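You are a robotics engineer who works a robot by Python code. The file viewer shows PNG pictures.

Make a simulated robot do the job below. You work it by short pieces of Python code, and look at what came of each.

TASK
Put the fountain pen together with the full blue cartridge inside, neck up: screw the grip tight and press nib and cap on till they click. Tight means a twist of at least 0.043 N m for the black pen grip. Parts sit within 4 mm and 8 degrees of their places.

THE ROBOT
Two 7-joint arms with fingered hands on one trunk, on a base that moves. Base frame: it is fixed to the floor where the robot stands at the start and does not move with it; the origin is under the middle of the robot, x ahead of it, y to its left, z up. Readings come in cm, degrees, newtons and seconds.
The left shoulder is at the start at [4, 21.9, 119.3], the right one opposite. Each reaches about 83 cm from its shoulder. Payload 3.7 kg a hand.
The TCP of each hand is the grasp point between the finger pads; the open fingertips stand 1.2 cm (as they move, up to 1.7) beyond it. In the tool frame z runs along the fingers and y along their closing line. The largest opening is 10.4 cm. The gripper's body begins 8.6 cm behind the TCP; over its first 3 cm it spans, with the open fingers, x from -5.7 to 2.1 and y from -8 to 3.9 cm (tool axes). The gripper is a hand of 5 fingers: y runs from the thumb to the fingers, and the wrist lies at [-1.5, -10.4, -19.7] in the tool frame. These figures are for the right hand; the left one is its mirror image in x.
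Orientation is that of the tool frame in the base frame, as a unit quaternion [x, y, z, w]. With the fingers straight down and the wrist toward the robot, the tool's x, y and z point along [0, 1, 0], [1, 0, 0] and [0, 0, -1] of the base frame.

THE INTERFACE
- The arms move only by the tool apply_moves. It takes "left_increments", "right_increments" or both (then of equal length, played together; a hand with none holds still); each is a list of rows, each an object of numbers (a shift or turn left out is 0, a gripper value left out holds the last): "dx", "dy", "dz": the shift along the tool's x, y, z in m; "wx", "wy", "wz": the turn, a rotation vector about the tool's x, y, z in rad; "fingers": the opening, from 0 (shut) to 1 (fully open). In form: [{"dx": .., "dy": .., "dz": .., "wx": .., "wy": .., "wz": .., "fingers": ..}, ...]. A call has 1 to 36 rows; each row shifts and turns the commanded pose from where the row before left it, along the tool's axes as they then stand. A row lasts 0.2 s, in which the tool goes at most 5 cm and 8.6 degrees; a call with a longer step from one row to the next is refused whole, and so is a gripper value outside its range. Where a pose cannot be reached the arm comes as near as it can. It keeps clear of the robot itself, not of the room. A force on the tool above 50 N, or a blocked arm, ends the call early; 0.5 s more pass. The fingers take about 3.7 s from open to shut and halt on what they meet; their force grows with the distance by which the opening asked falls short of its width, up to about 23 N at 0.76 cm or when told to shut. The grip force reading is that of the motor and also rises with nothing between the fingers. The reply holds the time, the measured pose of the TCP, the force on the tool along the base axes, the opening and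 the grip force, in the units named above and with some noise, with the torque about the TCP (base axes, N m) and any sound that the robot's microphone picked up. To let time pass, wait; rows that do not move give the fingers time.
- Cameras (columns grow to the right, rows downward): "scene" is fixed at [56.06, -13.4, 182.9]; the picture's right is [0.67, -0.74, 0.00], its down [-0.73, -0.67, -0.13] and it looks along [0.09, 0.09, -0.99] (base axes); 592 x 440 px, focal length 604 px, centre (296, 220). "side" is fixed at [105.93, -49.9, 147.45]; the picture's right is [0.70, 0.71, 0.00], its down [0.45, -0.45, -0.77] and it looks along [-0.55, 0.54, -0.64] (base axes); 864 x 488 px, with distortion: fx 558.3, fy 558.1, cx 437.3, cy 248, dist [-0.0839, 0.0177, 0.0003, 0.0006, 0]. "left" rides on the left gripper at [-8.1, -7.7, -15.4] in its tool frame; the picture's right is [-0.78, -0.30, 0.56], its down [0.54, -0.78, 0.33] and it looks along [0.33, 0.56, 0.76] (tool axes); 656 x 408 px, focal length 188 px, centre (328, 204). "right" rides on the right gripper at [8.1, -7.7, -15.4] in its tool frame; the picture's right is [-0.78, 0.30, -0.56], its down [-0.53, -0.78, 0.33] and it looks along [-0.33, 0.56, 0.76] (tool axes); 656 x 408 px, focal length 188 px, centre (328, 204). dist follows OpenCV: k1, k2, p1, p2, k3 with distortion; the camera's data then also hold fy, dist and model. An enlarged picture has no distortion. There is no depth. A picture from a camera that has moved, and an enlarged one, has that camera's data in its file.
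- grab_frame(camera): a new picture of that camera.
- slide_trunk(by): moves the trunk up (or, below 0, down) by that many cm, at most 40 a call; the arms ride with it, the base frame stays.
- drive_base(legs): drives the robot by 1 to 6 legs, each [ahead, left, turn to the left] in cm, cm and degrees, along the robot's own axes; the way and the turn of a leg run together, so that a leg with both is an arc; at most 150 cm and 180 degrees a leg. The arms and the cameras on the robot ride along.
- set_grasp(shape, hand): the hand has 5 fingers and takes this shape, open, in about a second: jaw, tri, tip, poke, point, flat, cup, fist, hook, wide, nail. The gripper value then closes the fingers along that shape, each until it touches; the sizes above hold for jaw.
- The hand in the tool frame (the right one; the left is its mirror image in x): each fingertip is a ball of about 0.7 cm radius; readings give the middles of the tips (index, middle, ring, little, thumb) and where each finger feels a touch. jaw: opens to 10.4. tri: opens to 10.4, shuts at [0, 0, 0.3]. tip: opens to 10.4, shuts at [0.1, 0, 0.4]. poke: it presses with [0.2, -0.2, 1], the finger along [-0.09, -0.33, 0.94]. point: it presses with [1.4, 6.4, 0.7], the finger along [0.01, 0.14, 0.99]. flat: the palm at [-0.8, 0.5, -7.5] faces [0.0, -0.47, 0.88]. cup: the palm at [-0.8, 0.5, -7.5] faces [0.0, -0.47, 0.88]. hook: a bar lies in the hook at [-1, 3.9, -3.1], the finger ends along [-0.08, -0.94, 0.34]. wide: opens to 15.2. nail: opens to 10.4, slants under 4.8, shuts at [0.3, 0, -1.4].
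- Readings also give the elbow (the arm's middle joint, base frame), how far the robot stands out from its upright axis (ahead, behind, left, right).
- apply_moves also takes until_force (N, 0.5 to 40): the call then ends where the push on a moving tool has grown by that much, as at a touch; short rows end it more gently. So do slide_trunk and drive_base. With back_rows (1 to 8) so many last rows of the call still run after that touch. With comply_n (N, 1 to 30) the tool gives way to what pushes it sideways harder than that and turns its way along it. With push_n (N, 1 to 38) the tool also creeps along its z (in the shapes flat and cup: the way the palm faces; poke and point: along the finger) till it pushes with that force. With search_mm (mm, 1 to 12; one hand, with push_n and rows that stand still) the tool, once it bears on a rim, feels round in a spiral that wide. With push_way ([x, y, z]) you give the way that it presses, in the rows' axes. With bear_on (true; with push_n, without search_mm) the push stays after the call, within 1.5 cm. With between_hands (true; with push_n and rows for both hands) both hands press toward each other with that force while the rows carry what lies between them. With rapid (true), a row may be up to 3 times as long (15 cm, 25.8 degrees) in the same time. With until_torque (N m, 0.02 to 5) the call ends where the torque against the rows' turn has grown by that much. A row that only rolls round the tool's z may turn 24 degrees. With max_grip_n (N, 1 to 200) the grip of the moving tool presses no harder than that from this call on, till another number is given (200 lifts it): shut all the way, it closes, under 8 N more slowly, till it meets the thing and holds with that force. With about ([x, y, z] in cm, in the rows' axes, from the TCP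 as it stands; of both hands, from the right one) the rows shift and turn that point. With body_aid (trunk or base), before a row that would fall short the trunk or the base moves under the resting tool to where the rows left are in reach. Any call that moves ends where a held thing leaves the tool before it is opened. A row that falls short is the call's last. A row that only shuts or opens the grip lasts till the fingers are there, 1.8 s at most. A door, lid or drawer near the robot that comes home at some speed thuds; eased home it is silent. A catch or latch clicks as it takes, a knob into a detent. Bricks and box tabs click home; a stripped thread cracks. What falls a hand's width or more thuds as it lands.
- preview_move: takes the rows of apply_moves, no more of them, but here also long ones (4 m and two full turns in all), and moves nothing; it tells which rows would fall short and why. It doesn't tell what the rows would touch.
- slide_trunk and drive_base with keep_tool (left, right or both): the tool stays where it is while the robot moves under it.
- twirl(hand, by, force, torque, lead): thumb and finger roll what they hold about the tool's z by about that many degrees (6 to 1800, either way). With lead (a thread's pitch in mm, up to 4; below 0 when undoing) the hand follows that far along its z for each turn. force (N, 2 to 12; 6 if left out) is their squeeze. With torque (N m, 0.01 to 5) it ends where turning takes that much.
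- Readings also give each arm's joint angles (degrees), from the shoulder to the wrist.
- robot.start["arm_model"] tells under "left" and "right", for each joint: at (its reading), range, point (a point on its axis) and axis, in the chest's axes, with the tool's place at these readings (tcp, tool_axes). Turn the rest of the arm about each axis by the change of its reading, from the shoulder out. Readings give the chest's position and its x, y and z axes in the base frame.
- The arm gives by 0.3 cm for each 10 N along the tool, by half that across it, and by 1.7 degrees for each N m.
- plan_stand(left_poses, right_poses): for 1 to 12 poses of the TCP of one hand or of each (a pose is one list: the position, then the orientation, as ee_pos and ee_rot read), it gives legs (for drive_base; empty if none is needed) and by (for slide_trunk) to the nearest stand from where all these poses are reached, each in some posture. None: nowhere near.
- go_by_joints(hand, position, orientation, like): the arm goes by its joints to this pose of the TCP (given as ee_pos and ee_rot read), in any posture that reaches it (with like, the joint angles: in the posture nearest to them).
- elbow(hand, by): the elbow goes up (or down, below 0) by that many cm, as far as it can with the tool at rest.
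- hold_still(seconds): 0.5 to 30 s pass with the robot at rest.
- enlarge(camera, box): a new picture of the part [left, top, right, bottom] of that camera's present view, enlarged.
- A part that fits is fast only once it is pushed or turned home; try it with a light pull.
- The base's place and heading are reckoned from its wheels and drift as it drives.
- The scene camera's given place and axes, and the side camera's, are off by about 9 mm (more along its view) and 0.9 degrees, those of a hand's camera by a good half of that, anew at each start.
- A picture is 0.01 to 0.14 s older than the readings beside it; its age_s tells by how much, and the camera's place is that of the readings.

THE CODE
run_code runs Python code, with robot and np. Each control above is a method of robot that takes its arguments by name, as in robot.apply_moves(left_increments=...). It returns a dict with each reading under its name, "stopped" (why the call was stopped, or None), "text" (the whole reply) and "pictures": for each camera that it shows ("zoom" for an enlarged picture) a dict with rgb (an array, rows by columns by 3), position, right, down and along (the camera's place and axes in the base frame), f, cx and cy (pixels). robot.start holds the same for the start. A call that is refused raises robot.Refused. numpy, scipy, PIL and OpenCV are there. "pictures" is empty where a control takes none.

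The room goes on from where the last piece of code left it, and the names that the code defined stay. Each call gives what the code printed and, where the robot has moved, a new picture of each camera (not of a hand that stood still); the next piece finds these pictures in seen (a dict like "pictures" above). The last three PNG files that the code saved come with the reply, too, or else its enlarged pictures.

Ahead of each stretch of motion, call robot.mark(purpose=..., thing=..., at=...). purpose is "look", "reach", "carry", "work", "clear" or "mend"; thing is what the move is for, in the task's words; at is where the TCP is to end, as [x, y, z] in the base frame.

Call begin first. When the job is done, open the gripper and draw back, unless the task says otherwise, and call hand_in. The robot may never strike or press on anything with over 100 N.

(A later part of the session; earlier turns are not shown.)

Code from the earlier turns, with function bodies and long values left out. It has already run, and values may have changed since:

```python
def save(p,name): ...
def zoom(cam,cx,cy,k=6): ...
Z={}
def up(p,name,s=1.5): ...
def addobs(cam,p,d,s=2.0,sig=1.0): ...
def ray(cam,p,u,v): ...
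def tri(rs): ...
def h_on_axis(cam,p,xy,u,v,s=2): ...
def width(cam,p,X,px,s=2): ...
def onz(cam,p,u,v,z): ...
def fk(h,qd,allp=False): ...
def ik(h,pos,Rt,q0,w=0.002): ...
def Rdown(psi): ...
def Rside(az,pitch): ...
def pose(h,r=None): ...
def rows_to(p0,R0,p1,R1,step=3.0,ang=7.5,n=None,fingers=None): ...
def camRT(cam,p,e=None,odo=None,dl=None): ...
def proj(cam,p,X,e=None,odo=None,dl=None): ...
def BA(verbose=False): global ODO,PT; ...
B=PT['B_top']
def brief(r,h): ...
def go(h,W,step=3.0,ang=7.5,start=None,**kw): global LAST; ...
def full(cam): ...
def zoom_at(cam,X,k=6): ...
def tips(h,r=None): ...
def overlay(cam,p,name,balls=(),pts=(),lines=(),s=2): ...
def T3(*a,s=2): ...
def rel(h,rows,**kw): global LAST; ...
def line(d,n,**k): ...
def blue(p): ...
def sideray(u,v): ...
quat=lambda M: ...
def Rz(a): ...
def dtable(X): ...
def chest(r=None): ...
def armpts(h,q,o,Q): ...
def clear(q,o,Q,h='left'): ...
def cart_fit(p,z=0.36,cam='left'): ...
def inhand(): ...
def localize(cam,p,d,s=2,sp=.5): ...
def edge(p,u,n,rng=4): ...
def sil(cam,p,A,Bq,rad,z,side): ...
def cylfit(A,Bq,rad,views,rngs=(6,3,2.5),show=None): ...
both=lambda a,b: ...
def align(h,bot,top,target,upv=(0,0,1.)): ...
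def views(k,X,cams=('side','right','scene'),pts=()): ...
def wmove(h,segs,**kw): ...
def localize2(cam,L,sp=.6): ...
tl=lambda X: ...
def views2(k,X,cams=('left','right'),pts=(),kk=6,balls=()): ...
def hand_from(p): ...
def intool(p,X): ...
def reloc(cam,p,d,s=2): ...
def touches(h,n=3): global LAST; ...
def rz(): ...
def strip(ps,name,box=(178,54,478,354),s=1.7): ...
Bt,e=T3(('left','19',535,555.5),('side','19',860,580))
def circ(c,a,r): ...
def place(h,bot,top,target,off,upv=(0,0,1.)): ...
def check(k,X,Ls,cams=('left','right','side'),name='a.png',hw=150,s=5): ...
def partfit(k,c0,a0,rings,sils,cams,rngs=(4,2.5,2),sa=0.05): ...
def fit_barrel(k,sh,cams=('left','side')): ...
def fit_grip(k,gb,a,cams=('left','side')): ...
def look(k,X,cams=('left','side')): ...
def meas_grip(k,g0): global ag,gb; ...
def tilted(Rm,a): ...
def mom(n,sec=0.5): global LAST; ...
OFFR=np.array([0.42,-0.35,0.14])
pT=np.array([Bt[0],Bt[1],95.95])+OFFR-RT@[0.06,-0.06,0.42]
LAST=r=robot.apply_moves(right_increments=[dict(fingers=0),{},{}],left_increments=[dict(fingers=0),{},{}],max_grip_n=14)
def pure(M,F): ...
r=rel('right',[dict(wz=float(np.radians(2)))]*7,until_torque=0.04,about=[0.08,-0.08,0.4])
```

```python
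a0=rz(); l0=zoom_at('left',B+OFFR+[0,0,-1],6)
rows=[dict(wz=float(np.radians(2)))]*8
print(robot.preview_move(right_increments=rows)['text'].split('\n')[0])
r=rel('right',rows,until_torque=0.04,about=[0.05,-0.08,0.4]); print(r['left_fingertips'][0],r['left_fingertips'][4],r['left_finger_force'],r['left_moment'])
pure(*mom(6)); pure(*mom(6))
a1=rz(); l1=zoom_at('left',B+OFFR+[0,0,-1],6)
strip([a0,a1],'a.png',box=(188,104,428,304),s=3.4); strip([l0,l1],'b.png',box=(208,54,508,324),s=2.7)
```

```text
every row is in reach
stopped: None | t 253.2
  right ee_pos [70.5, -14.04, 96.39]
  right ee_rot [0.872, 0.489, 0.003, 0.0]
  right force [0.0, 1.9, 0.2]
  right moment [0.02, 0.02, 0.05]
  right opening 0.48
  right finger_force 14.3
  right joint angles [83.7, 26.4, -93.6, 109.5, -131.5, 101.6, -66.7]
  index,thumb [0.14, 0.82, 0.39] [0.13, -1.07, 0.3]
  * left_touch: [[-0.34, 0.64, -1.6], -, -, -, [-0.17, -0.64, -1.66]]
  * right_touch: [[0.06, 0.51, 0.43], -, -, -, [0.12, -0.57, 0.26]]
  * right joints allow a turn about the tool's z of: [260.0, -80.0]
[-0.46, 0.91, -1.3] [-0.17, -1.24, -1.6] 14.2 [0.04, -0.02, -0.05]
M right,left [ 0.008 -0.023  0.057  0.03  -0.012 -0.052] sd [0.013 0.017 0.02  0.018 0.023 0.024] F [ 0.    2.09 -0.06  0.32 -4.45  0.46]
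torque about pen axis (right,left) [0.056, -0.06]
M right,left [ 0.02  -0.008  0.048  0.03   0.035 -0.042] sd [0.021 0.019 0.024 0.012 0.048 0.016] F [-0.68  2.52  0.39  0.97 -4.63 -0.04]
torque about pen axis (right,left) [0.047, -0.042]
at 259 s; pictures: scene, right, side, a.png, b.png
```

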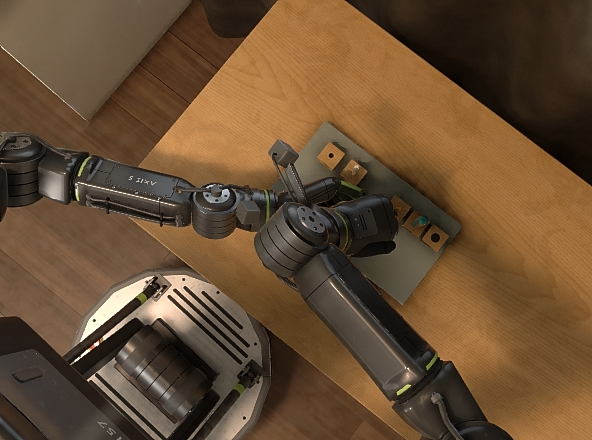

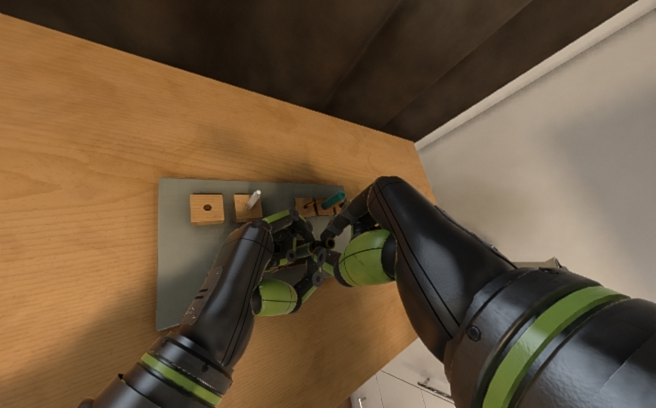

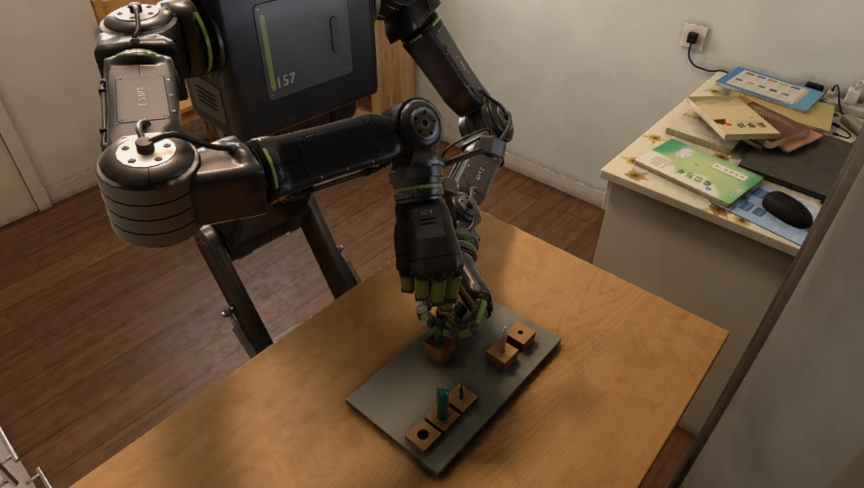

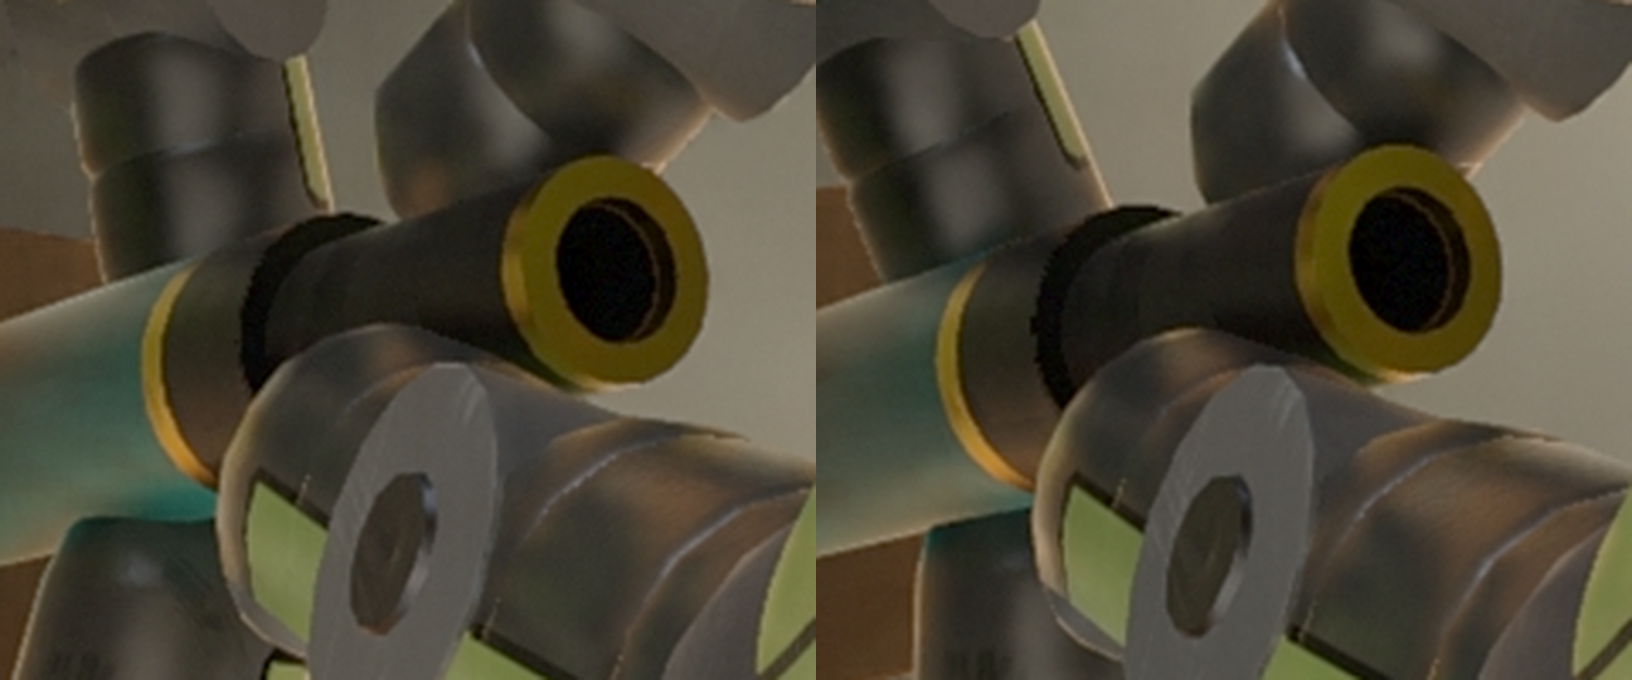

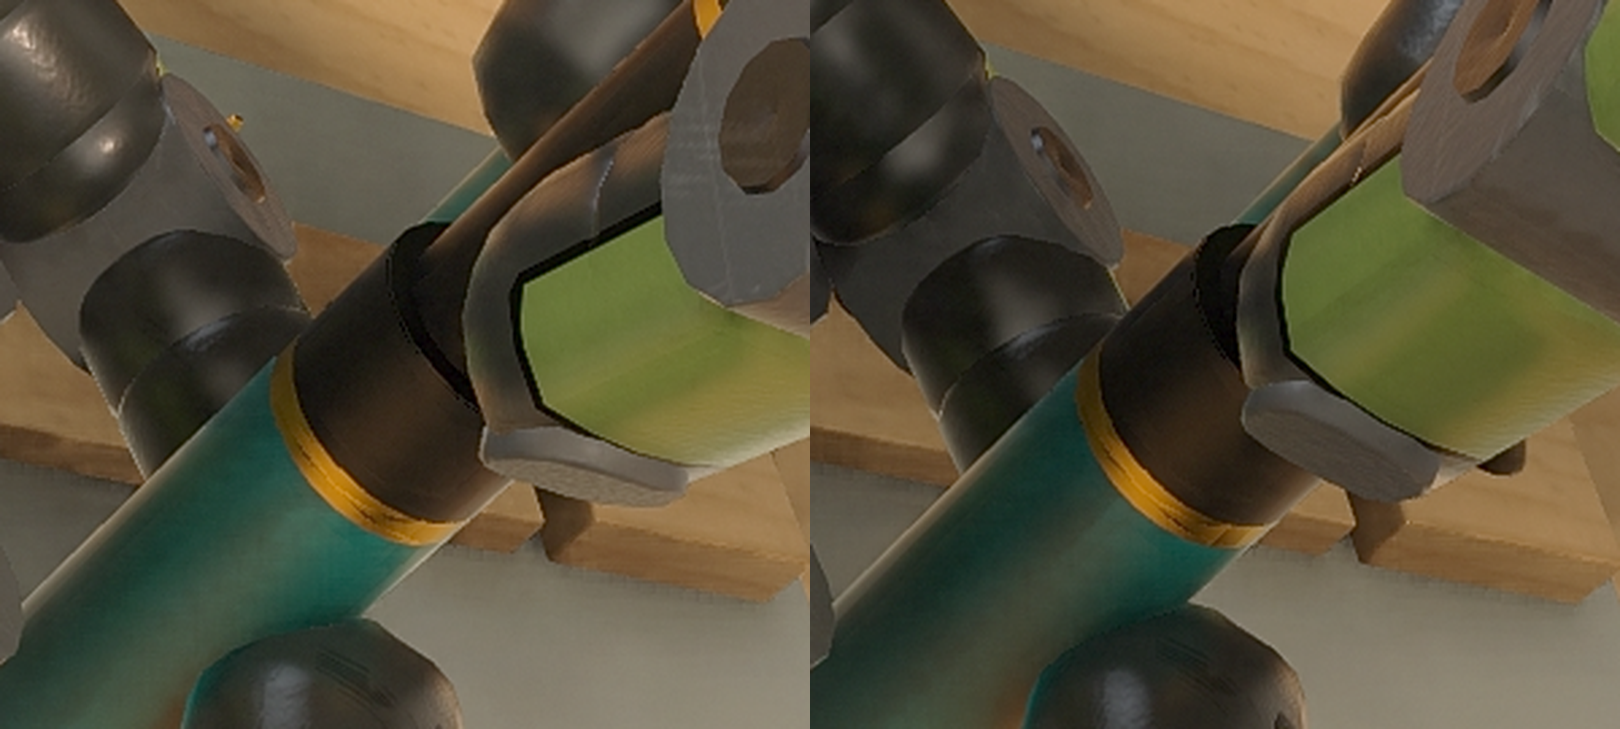

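```python
rows=[dict(wz=float(np.radians(2)))]*7
t=robot.preview_move(right_increments=rows)['text'].split('\n')[0]; print(t)
if 'every' in t:
    LAST=r=robot.apply_moves(right_increments=[dict(fingers=0),{}],left_increments=[dict(fingers=0),{}],max_grip_n=19); brief(r,'right')
    r=rel('right',rows,until_torque=0.04,about=[0.08,-0.06,0.4]); print(r['left_fingertips'][0],r['left_fingertips'][4],r['left_finger_force'],r['left_moment'])
    pure(*mom(6)); pure(*mom(4))
```

```text
every row is in reach
stopped: None | t 259.9
  right ee_pos [70.51, -14.07, 96.39]
  right ee_rot [0.872, 0.489, 0.002, 0.0]
  right force [0.7, 3.3, 1.0]
  right moment [0.03, -0.02, 0.0]
  right opening 0.41
  right finger_force 18.8
  right joint angles [83.7, 26.4, -93.6, 109.6, -131.5, 101.6, -66.7]
  index,thumb [0.19, 0.85, 0.47] [0.11, -1.03, 0.32]
  * left_mean force: [1.87, -6.24, 0.02]
  * left_touch: [[-0.41, 0.53, -1.61], -, -, -, [-0.4, -0.6, -1.55]]
  * right_mean force: [-0.36, 2.76, 0.18]
  * right_touch: [[0.18, 0.49, 0.39], -, -, -, [0.05, -0.49, 0.29]]
  * left joints allow a turn about the tool's z of: [330.0, -180.0]
  * right joints allow a turn about the tool's z of: [260.0, -80.0]
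stopped: None | t 261.7
  right ee_pos [70.56, -13.79, 96.26]
  right ee_rot [0.925, 0.379, 0.002, 0.0]
  right force [-2.5, 4.2, 0.9]
  right moment [0.01, 0.0, 0.05]
  right opening 0.5
  right finger_force 20.0
  right joint angles [90.9, 20.8, -101.7, 104.1, -120.7, 102.5, -51.0]
  index,thumb [0.2, 0.76, 0.35] [0.29, -1.12, 0.32]
  * left_touch: [[-0.32, 0.25, -1.76], -, -, -, [-0.37, -0.29, -1.79]]
  * right_touch: [[0.18, 0.42, 0.37], -, -, -, [0.26, -0.57, 0.35]]
  * right joints allow a turn about the tool's z of: [250.0, -100.0]
[-0.4, 0.55, -1.41] [-0.48, -0.85, -1.58] 18.7 [0.11, 0.0, -0.01]
M right,left [-0.007 -0.015  0.025  0.105  0.012 -0.03 ] sd [0.029 0.011 0.011 0.026 0.02  0.027] F [ -1.65   4.39   0.79   2.26 -11.24   0.8 ]
torque about pen axis (right,left) [0.021]
M right,left [-0.002 -0.017  0.015  0.11   0.018 -0.018] sd [0.019 0.025 0.015 0.025 0.013 0.015] F [ -0.95   4.66   0.55   1.82 -10.86   1.23]
torque about pen axis (right,left) [0.014]
at 267 s; pictures: scene, right, left, side
```

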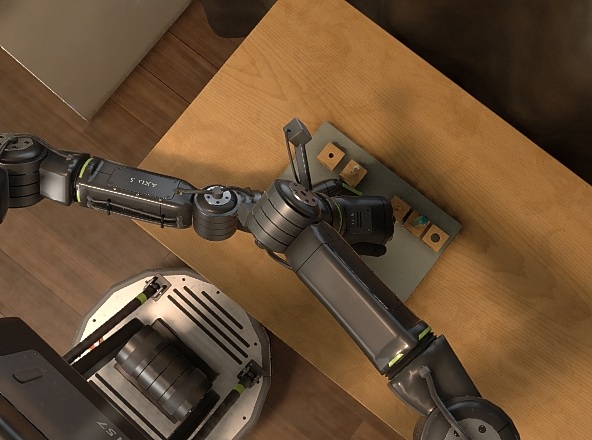

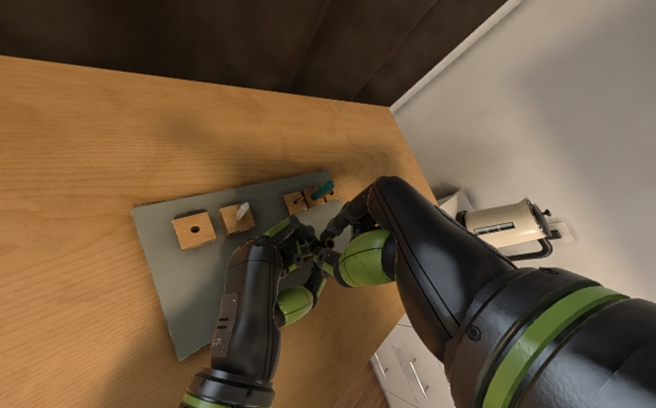

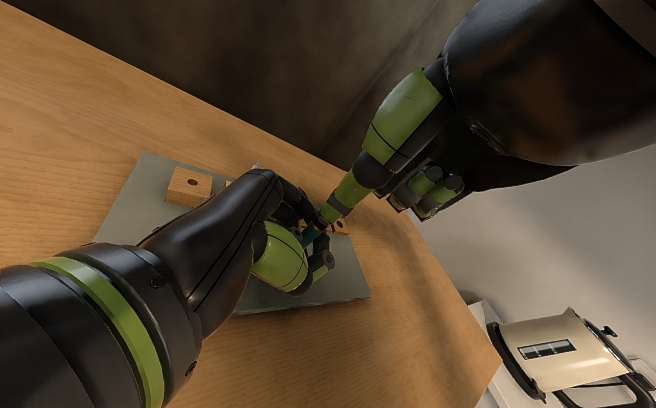

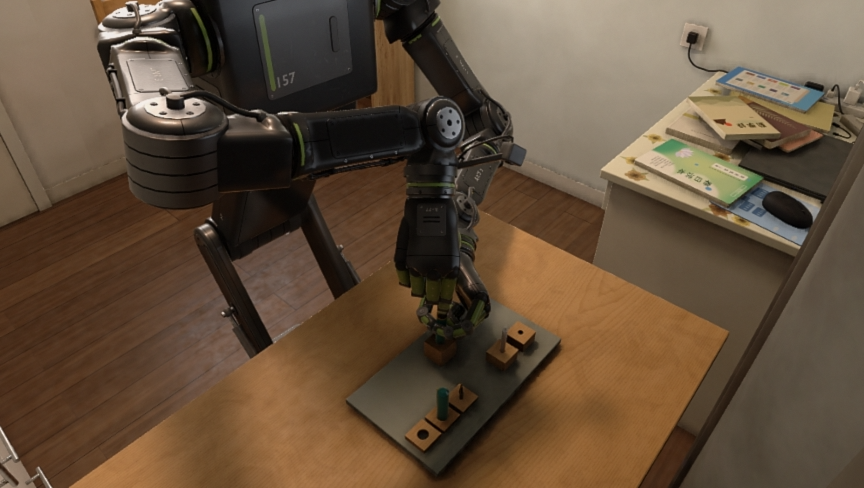

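```python
robot.mark(purpose='mend',thing='black pen grip',at=pT.round(1).tolist())
LAST=r=robot.apply_moves(right_increments=[dict(fingers=0.17),{}],left_increments=[dict(fingers=0.19),{}]); print(r['left_ee_pos'],r['right_ee_pos'],r.get('heard'))
RT=Rdown(35); pT=np.array([Bt[0],Bt[1],95.95])+OFFR-RT@[0.08,-0.07,0.42]
p0,R0=pose('right'); pl,Rl=pose('left')
rr=rows_to(p0,R0,pT,RT,n=10)+[{}]
ll=line(Rl.T@(np.array([70.93,-15.43,91.68])-pl),2)+[{}]*9
LAST=r=robot.apply_moves(right_increments=rr,left_increments=ll); brief(r,'right'); print(r['left_ee_pos'],pT)
look('32',B+[0,0,0],cams=('left','right','side'))
for c,n in zip(('left','right','side'),'abc'): overlay(c,Z[c+'32'],n+'.png',[],[PT[k] for k in PT if k[0]!='L'])
```

```text
[70.99, -16.18, 91.67] [70.62, -13.89, 96.48] None
stopped: None | t 274.1
  right ee_pos [70.66, -14.22, 96.39]
  right ee_rot [0.462, 0.887, -0.003, 0.0]
  right force [0.0, 0.0, 0.7]
  right moment [-0.02, -0.02, -0.01]
  right opening 1.79
  right finger_force 0.0
  right joint angles [96.8, 43.6, -109.3, 112.4, -118.6, 46.3, -132.1]
  index,thumb [-0.05, 1.57, 0.44] [0.02, -1.75, 0.3]
  * left joints allow a turn about the tool's z of: [330.0, -180.0]
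  * right joints allow a turn about the tool's z of: [330.0, -20.0]
[70.89, -14.79, 91.71] [ 70.78243443 -14.03412984  96.51      ]
at 274 s; pictures: scene, right, left, side, a.png, b.png, c.png
```

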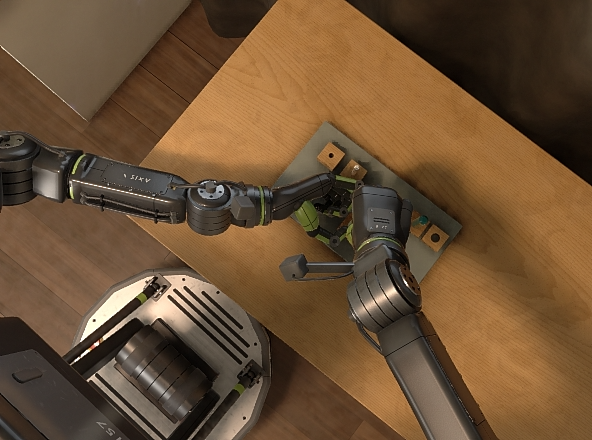

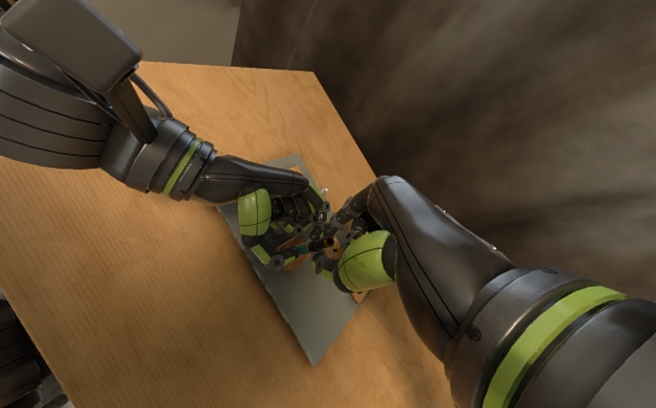

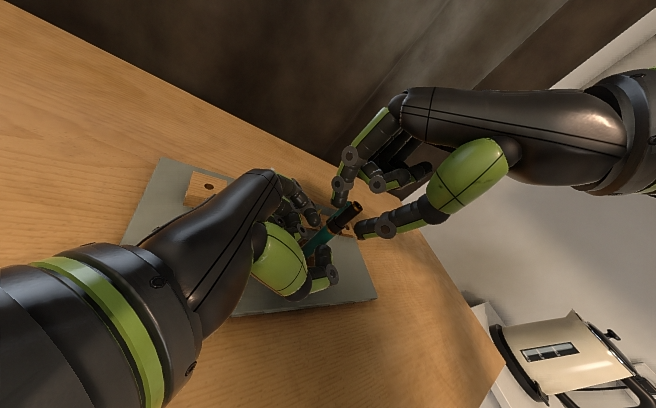

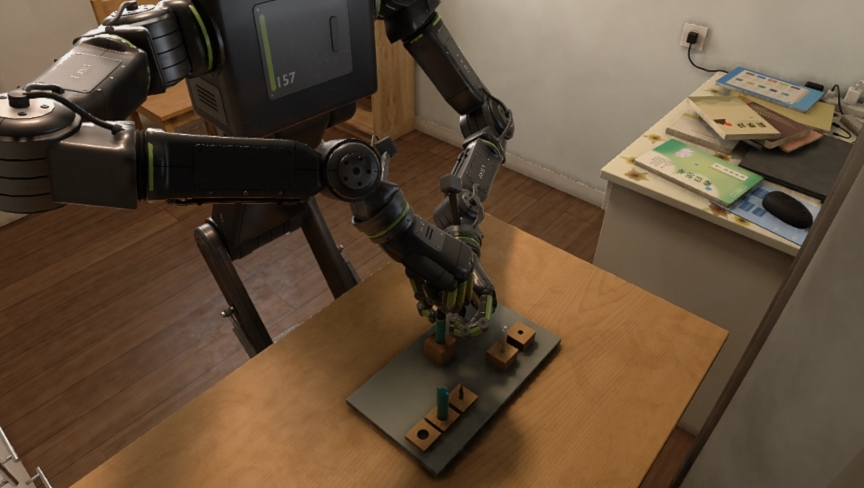

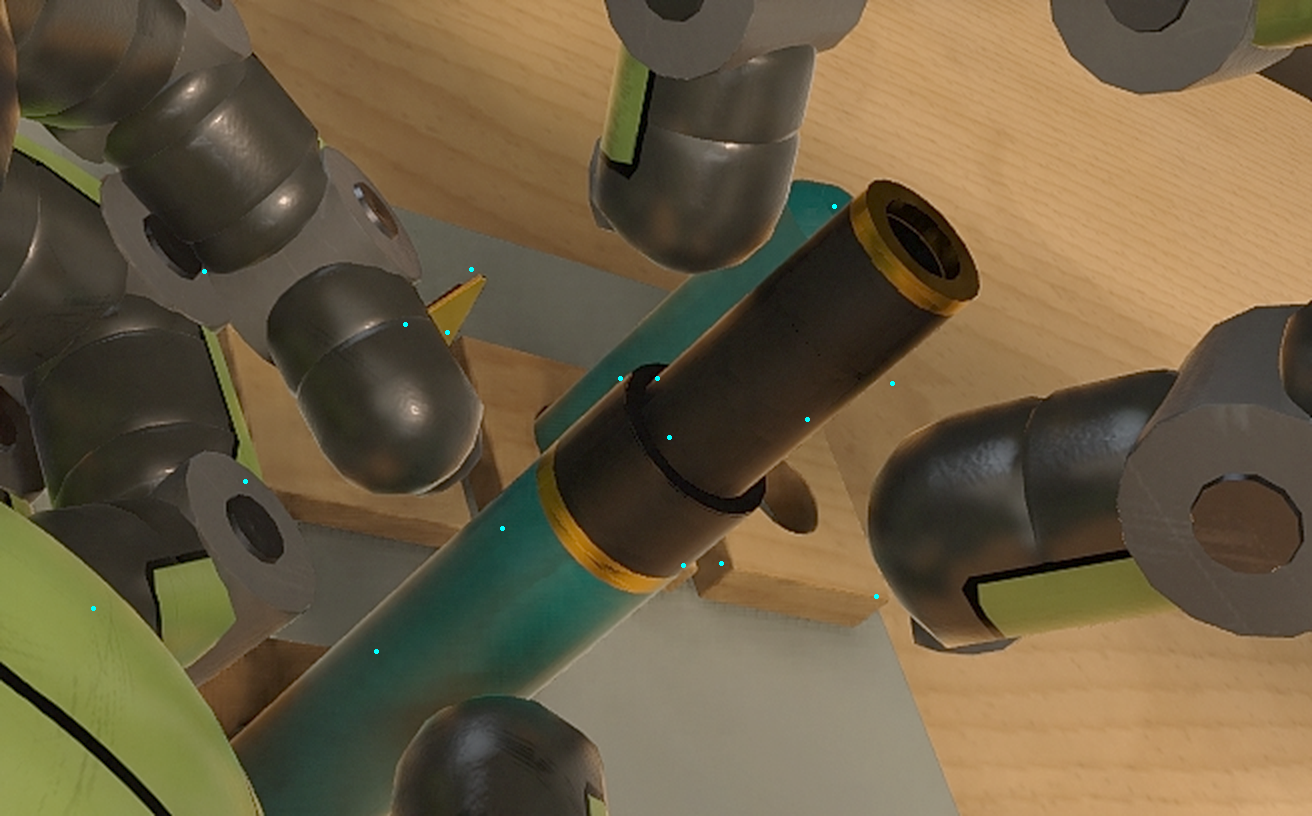

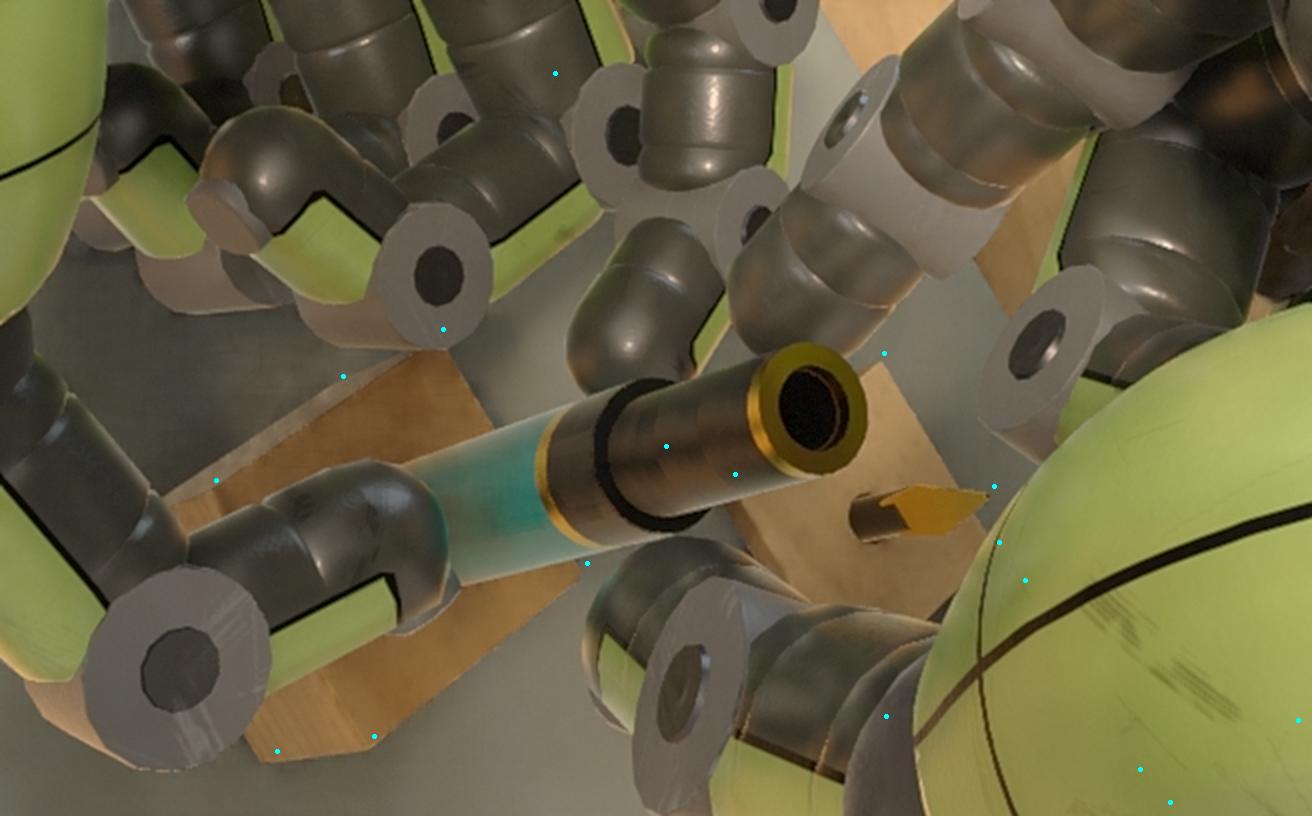

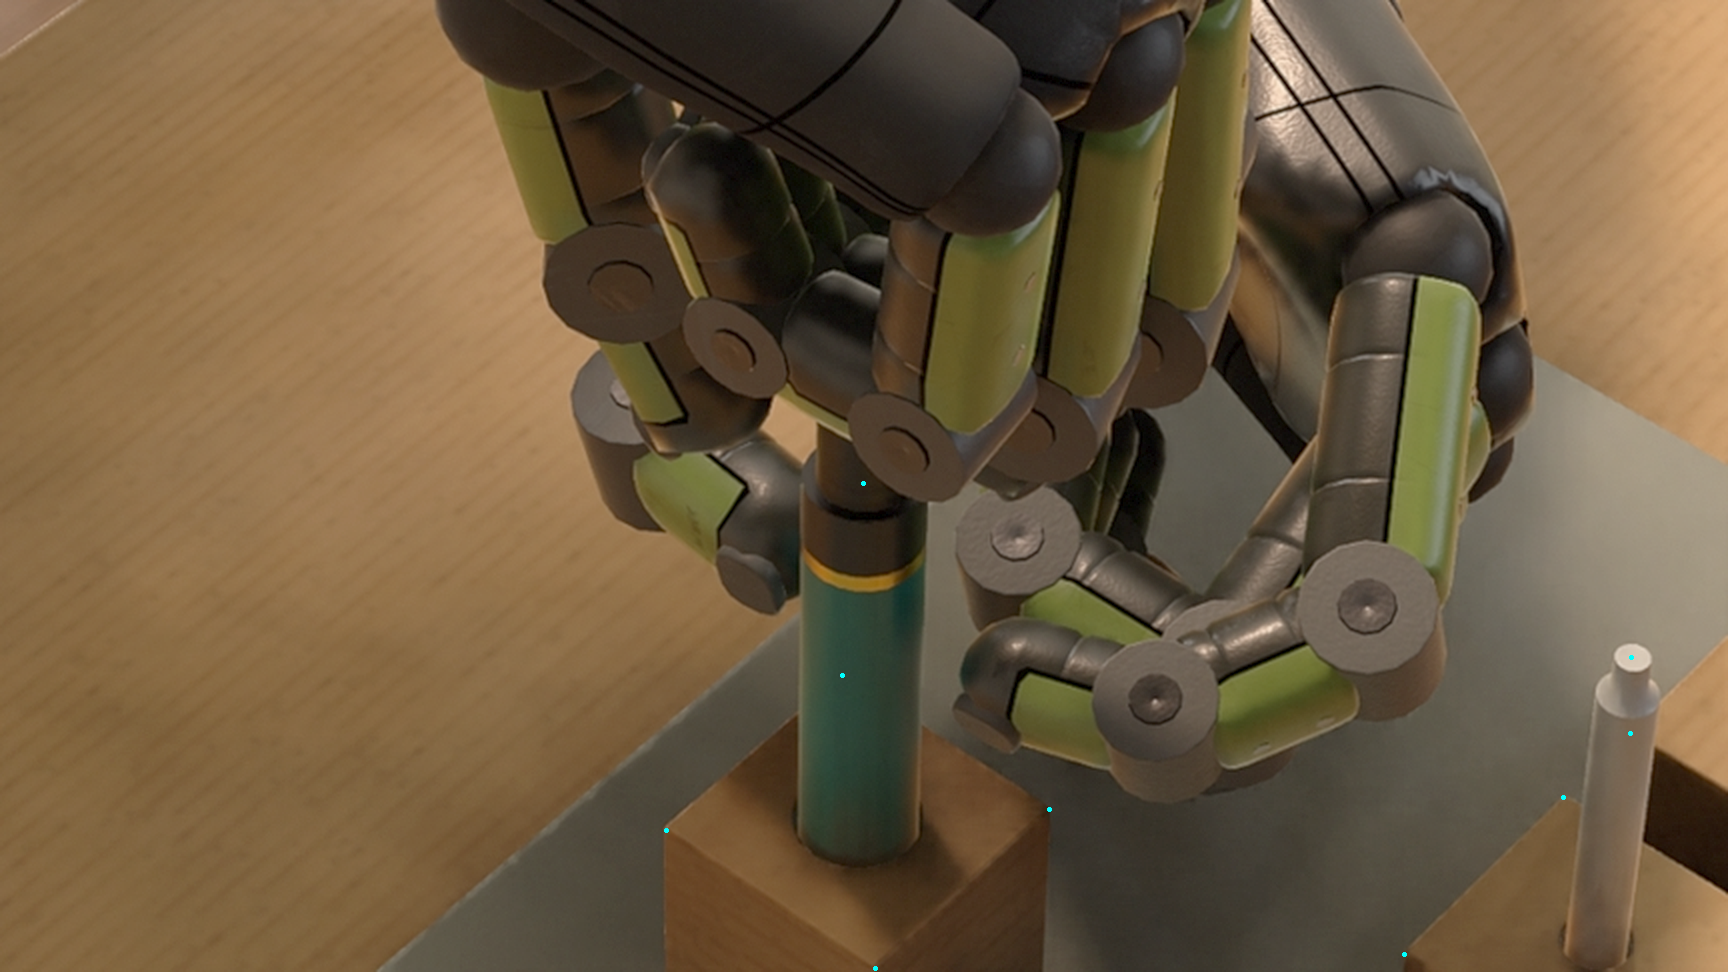

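```python
def tool_at_z(p,u,v,z,s=2):
    t,d=ray('right',p,u/s,v/s); o,M=hand_from(p); t=(t-o)@M; d=d@M; return (t+d*(z-t[2])/d[2]).round(2)
a=tool_at_z(Z['right32'],815,408,-0.75); print(a, tool_at_z(Z['right26'],777,457,-0.35))
pl,Rl=pose('left')
rr=line([(a[0]-0.1)*.8,(a[1]+0.06)*.8,0],3)+[{}]
ll=line(Rl.T@np.array([0.05,-0.58,0]),3)+[{}]
LAST=r=robot.apply_moves(right_increments=rr,left_increments=ll); print(r['right_ee_pos'],r['left_ee_pos'])
look('33',B+[0,0,0],cams=('left','right','side'))
for c,n in zip(('right','side'),'abc'): overlay(c,Z[c+'33'],n+'.png',[],[PT[k] for k in PT if k[0]!='L'])
```

```text
[ 0.21  0.12 -0.75] [ 0.13  0.02 -0.35]
[70.71, -14.0, 96.31] [70.96, -15.5, 91.55]
at 275 s; pictures: scene, left, side, a.png, b.png
```

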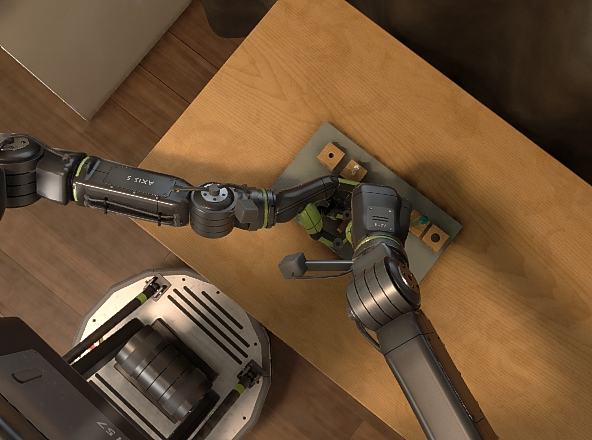

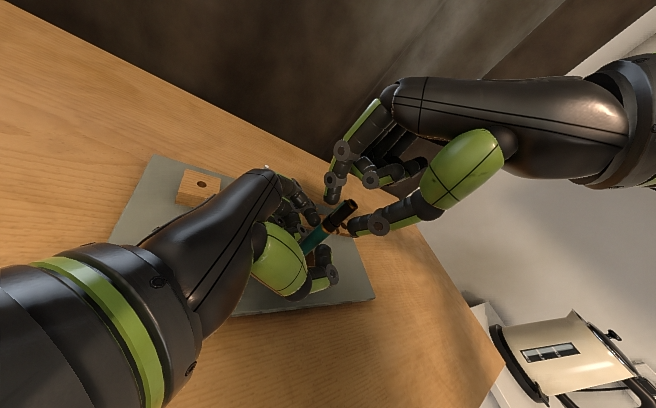

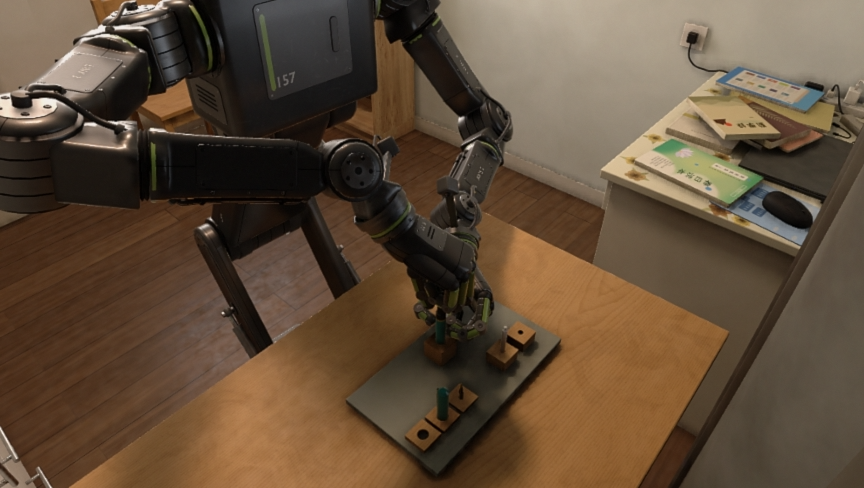

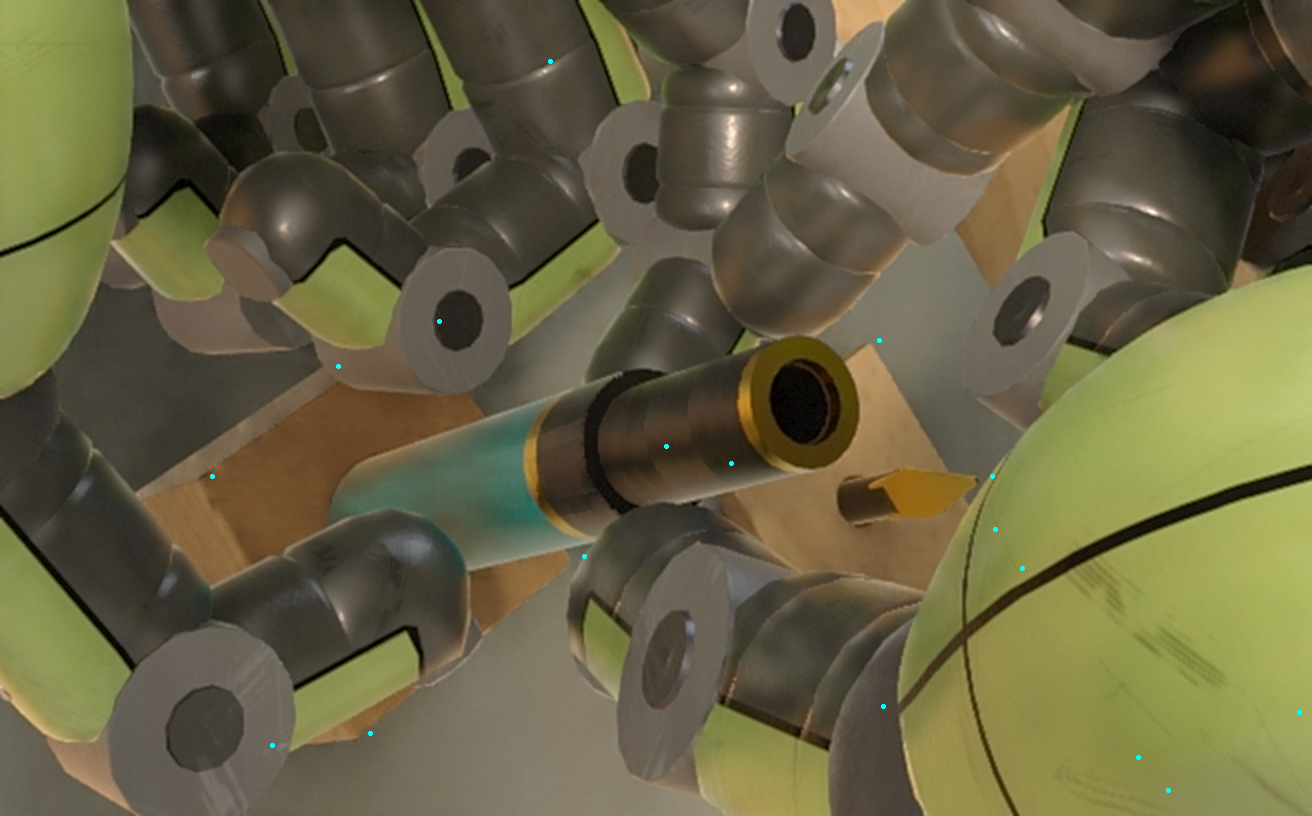

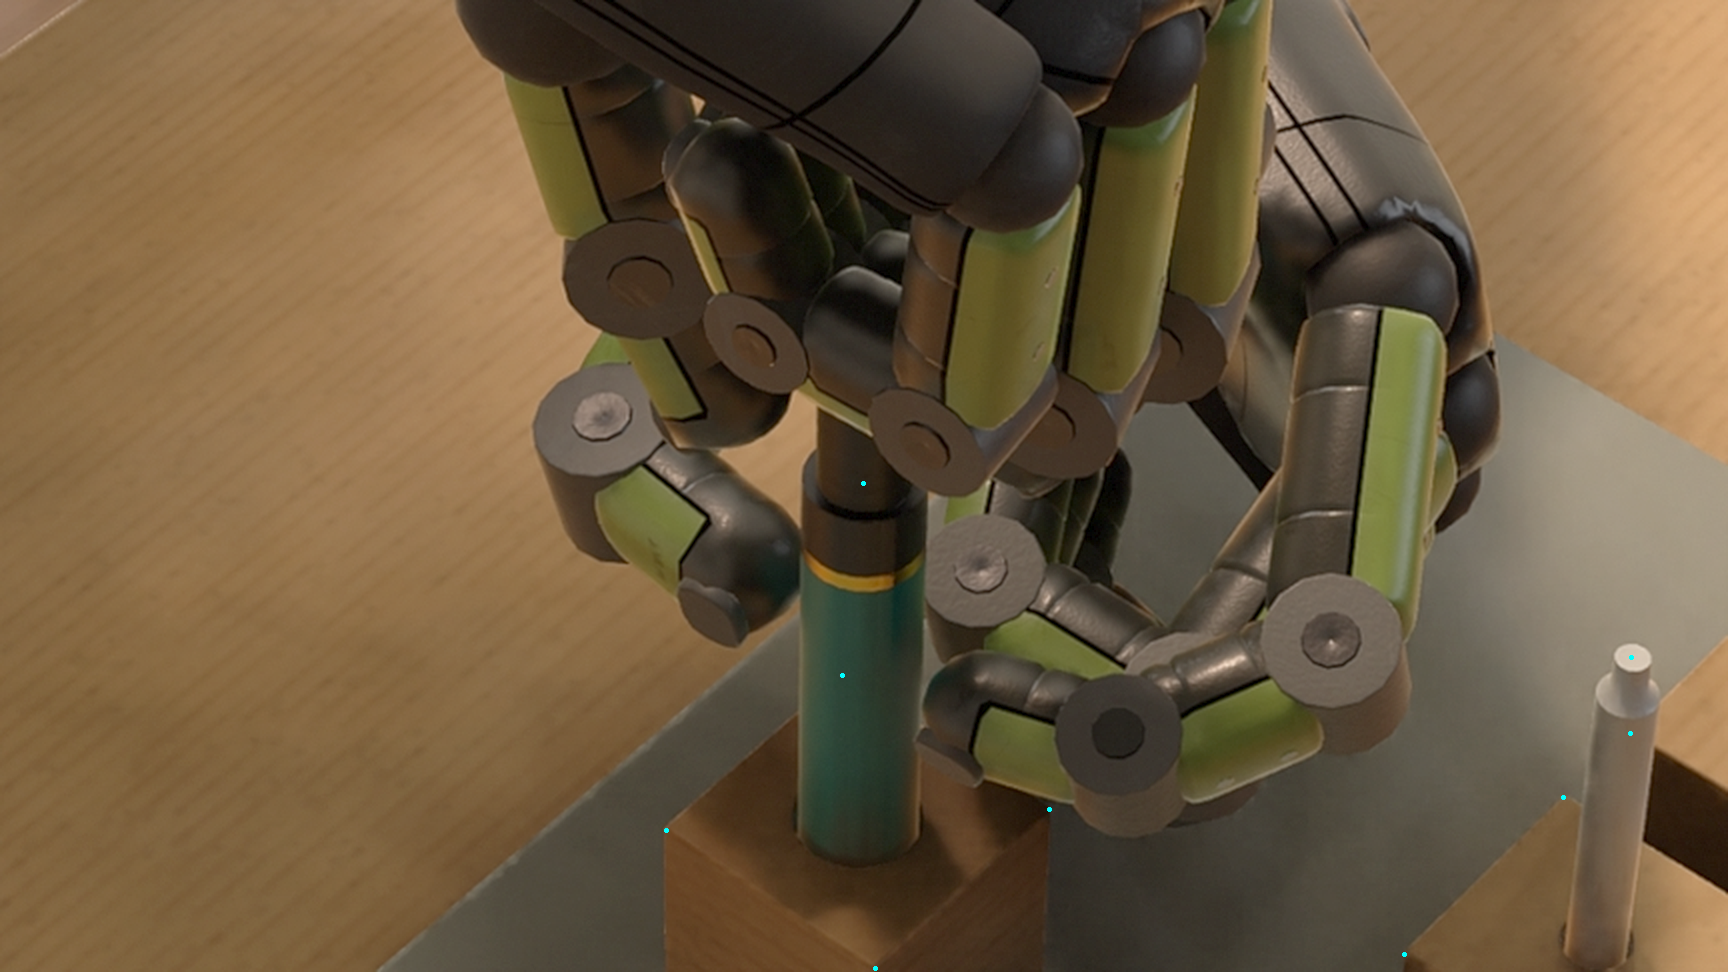

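```python
robot.mark(purpose='work',thing='black pen grip',at=LAST['right_ee_pos'])
LAST=r=robot.apply_moves(right_increments=[{},dict(fingers=0),{},{}],left_increments=[dict(dz=-0.0006),dict(fingers=0),{},{}],max_grip_n=7.5); brief(r,'right'); print(r['left_ee_pos'],r['left_fingertips'][0],r['left_fingertips'][4],r['left_finger_force'])
LAST=r=robot.apply_moves(right_increments=[dict(fingers=0),{},{}],left_increments=[dict(fingers=0),{},{}],max_grip_n=16); brief(r,'right'); print(r['left_ee_pos'],r['left_fingertips'][0],r['left_fingertips'][4],r['left_finger_force'])
pure(*mom(3))
```

```text
stopped: None | t 277.2
  right ee_pos [70.71, -14.01, 96.3]
  right ee_rot [0.462, 0.887, -0.003, -0.001]
  right force [-0.6, -0.1, 0.2]
  right moment [-0.02, -0.02, 0.0]
  right opening 0.57
  right finger_force 7.5
  right joint angles [96.7, 43.2, -109.2, 112.2, -118.7, 46.3, -131.9]
  index,thumb [0.1, 1.0, 0.33] [-0.01, -1.08, 0.31]
  * left_mean force: [-0.23, -0.14, 0.41]
  * left_touch: [[-0.31, 0.45, -1.4], -, -, -, [-0.29, -0.83, -1.54]]
  * right_mean force: [-0.13, 0.19, 0.11]
  * right_touch: [[0.12, 0.7, 0.46], -, -, -, [0.09, -0.49, 0.29]]
  * left joints allow a turn about the tool's z of: [330.0, -160.0]
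  * right joints allow a turn about the tool's z of: [330.0, -20.0]
[71.01, -15.34, 91.62] [-0.38, 1.0, -1.39] [-0.38, -1.3, -1.47] 7.1
stopped: None | t 278.1
  right ee_pos [70.7, -14.01, 96.32]
  right ee_rot [0.462, 0.887, -0.003, 0.0]
  right force [-1.0, 0.2, 0.1]
  right moment [0.0, 0.0, 0.03]
  right opening 0.5
  right finger_force 7.4
  right joint angles [96.7, 43.2, -109.2, 112.2, -118.6, 46.3, -131.9]
  index,thumb [0.12, 1.01, 0.34] [-0.01, -1.08, 0.31]
  * left_mean force: [-0.43, 0.21, 0.08]
  * left_touch: [[-0.55, 0.49, -1.41], -, -, -, [-0.25, -0.77, -1.48]]
  * right_mean force: [-0.26, -0.02, -0.04]
  * right_touch: [[0.26, 0.43, 0.37], -, -, -, [0.09, -0.54, 0.21]]
  * left joints allow a turn about the tool's z of: [330.0, -160.0]
  * right joints allow a turn about the tool's z of: [330.0, -20.0]
[70.98, -15.34, 91.64] [-0.57, 0.9, -1.3] [-0.22, -1.21, -1.58] 16.2
M right,left [ 0.007  0.007 -0.007 -0.007 -0.01  -0.007] sd [0.017 0.012 0.005 0.017 0.036 0.025] F [-0.17 -0.36  0.05  0.64  0.42  0.17]
torque about pen axis (right,left) [-0.007, 0.003]
at 280 s; pictures: scene, right, left, side
```

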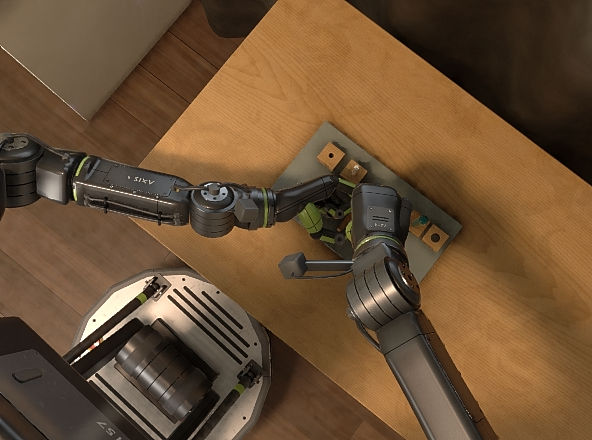

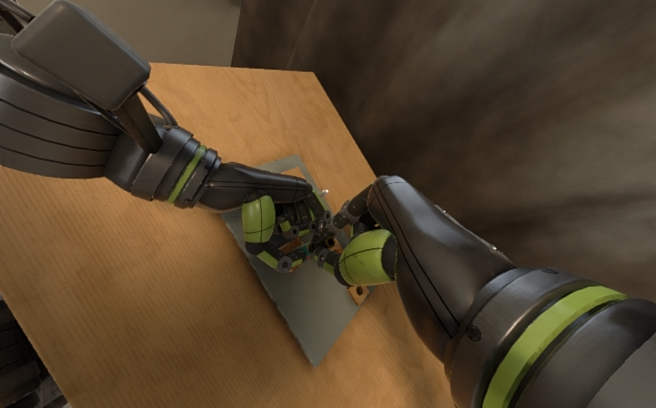

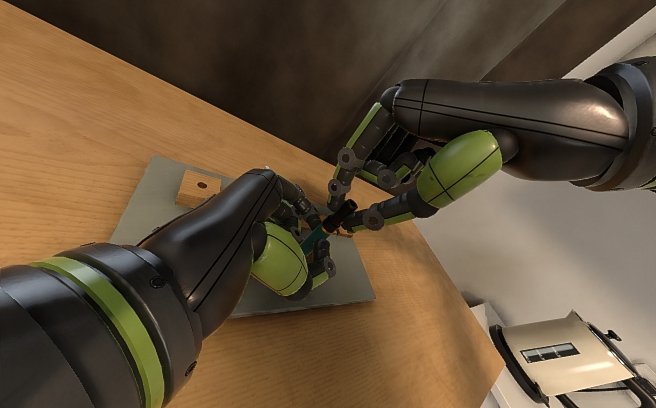

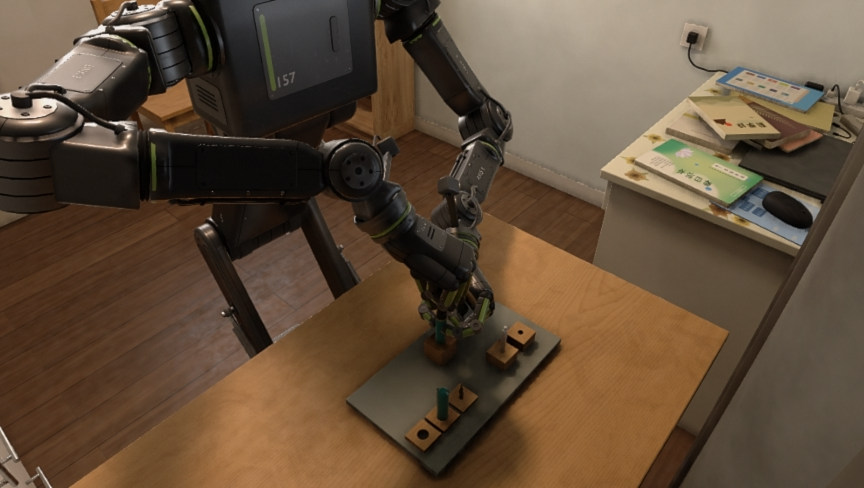

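```python
import inspect
robot.mark(purpose="work",thing="black pen grip",at=[70.7,-14.0,96.3])
M0,F0=mom(2)
r=rel('right',[dict(wz=np.radians(2.5))]*10, until_torque=0.07, about=[0.08,-0.06,0.4], max_grip_n=15)
M1,F1=mom(6); pure(M1,F1)
print(LAST['right_touch'],LAST['left_touch'],LAST['right_finger_force'],LAST['left_finger_force'])
```

```text
M right,left [ 0.005 -0.005  0.01  -0.02  -0.02   0.   ] sd [0.015 0.005 0.    0.01  0.    0.   ] F [-0.37 -0.27  0.22  1.02  0.33  0.6 ]
stopped: None | t 283.7
  right ee_pos [70.81, -14.1, 96.41]
  right ee_rot [0.641, 0.768, -0.001, -0.002]
  right force [0.3, -0.3, 0.5]
  right moment [0.02, 0.0, 0.03]
  right opening 0.52
  right finger_force 13.8
  right joint angles [95.1, 38.6, -107.1, 115.7, -130.1, 64.9, -99.8]
  index,thumb [0.09, 0.99, 0.4] [-0.02, -1.04, 0.24]
  * left_touch: [[-0.33, 0.53, -1.42], -, -, -, [-0.28, -0.85, -1.52]]
  * right_touch: [[0.22, 0.46, 0.44], -, -, -, [0.18, -0.49, 0.33]]
  * right joints allow a turn about the tool's z of: [300.0, -40.0]
M right,left [ 0.    -0.005  0.032 -0.022 -0.025 -0.052] sd [0.013 0.011 0.029 0.02  0.013 0.007] F [-0.5  -0.85  0.14  1.65  1.42  0.05]
torque about pen axis (right,left) [0.031, -0.026]
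[[0.18, 0.63, 0.4], None, None, None, [0.15, -0.51, 0.35]] [[-0.31, 0.52, -1.32], None, None, None, [-0.25, -0.78, -1.52]] 7.0 15.6
at 287 s; pictures: scene, right, side
```

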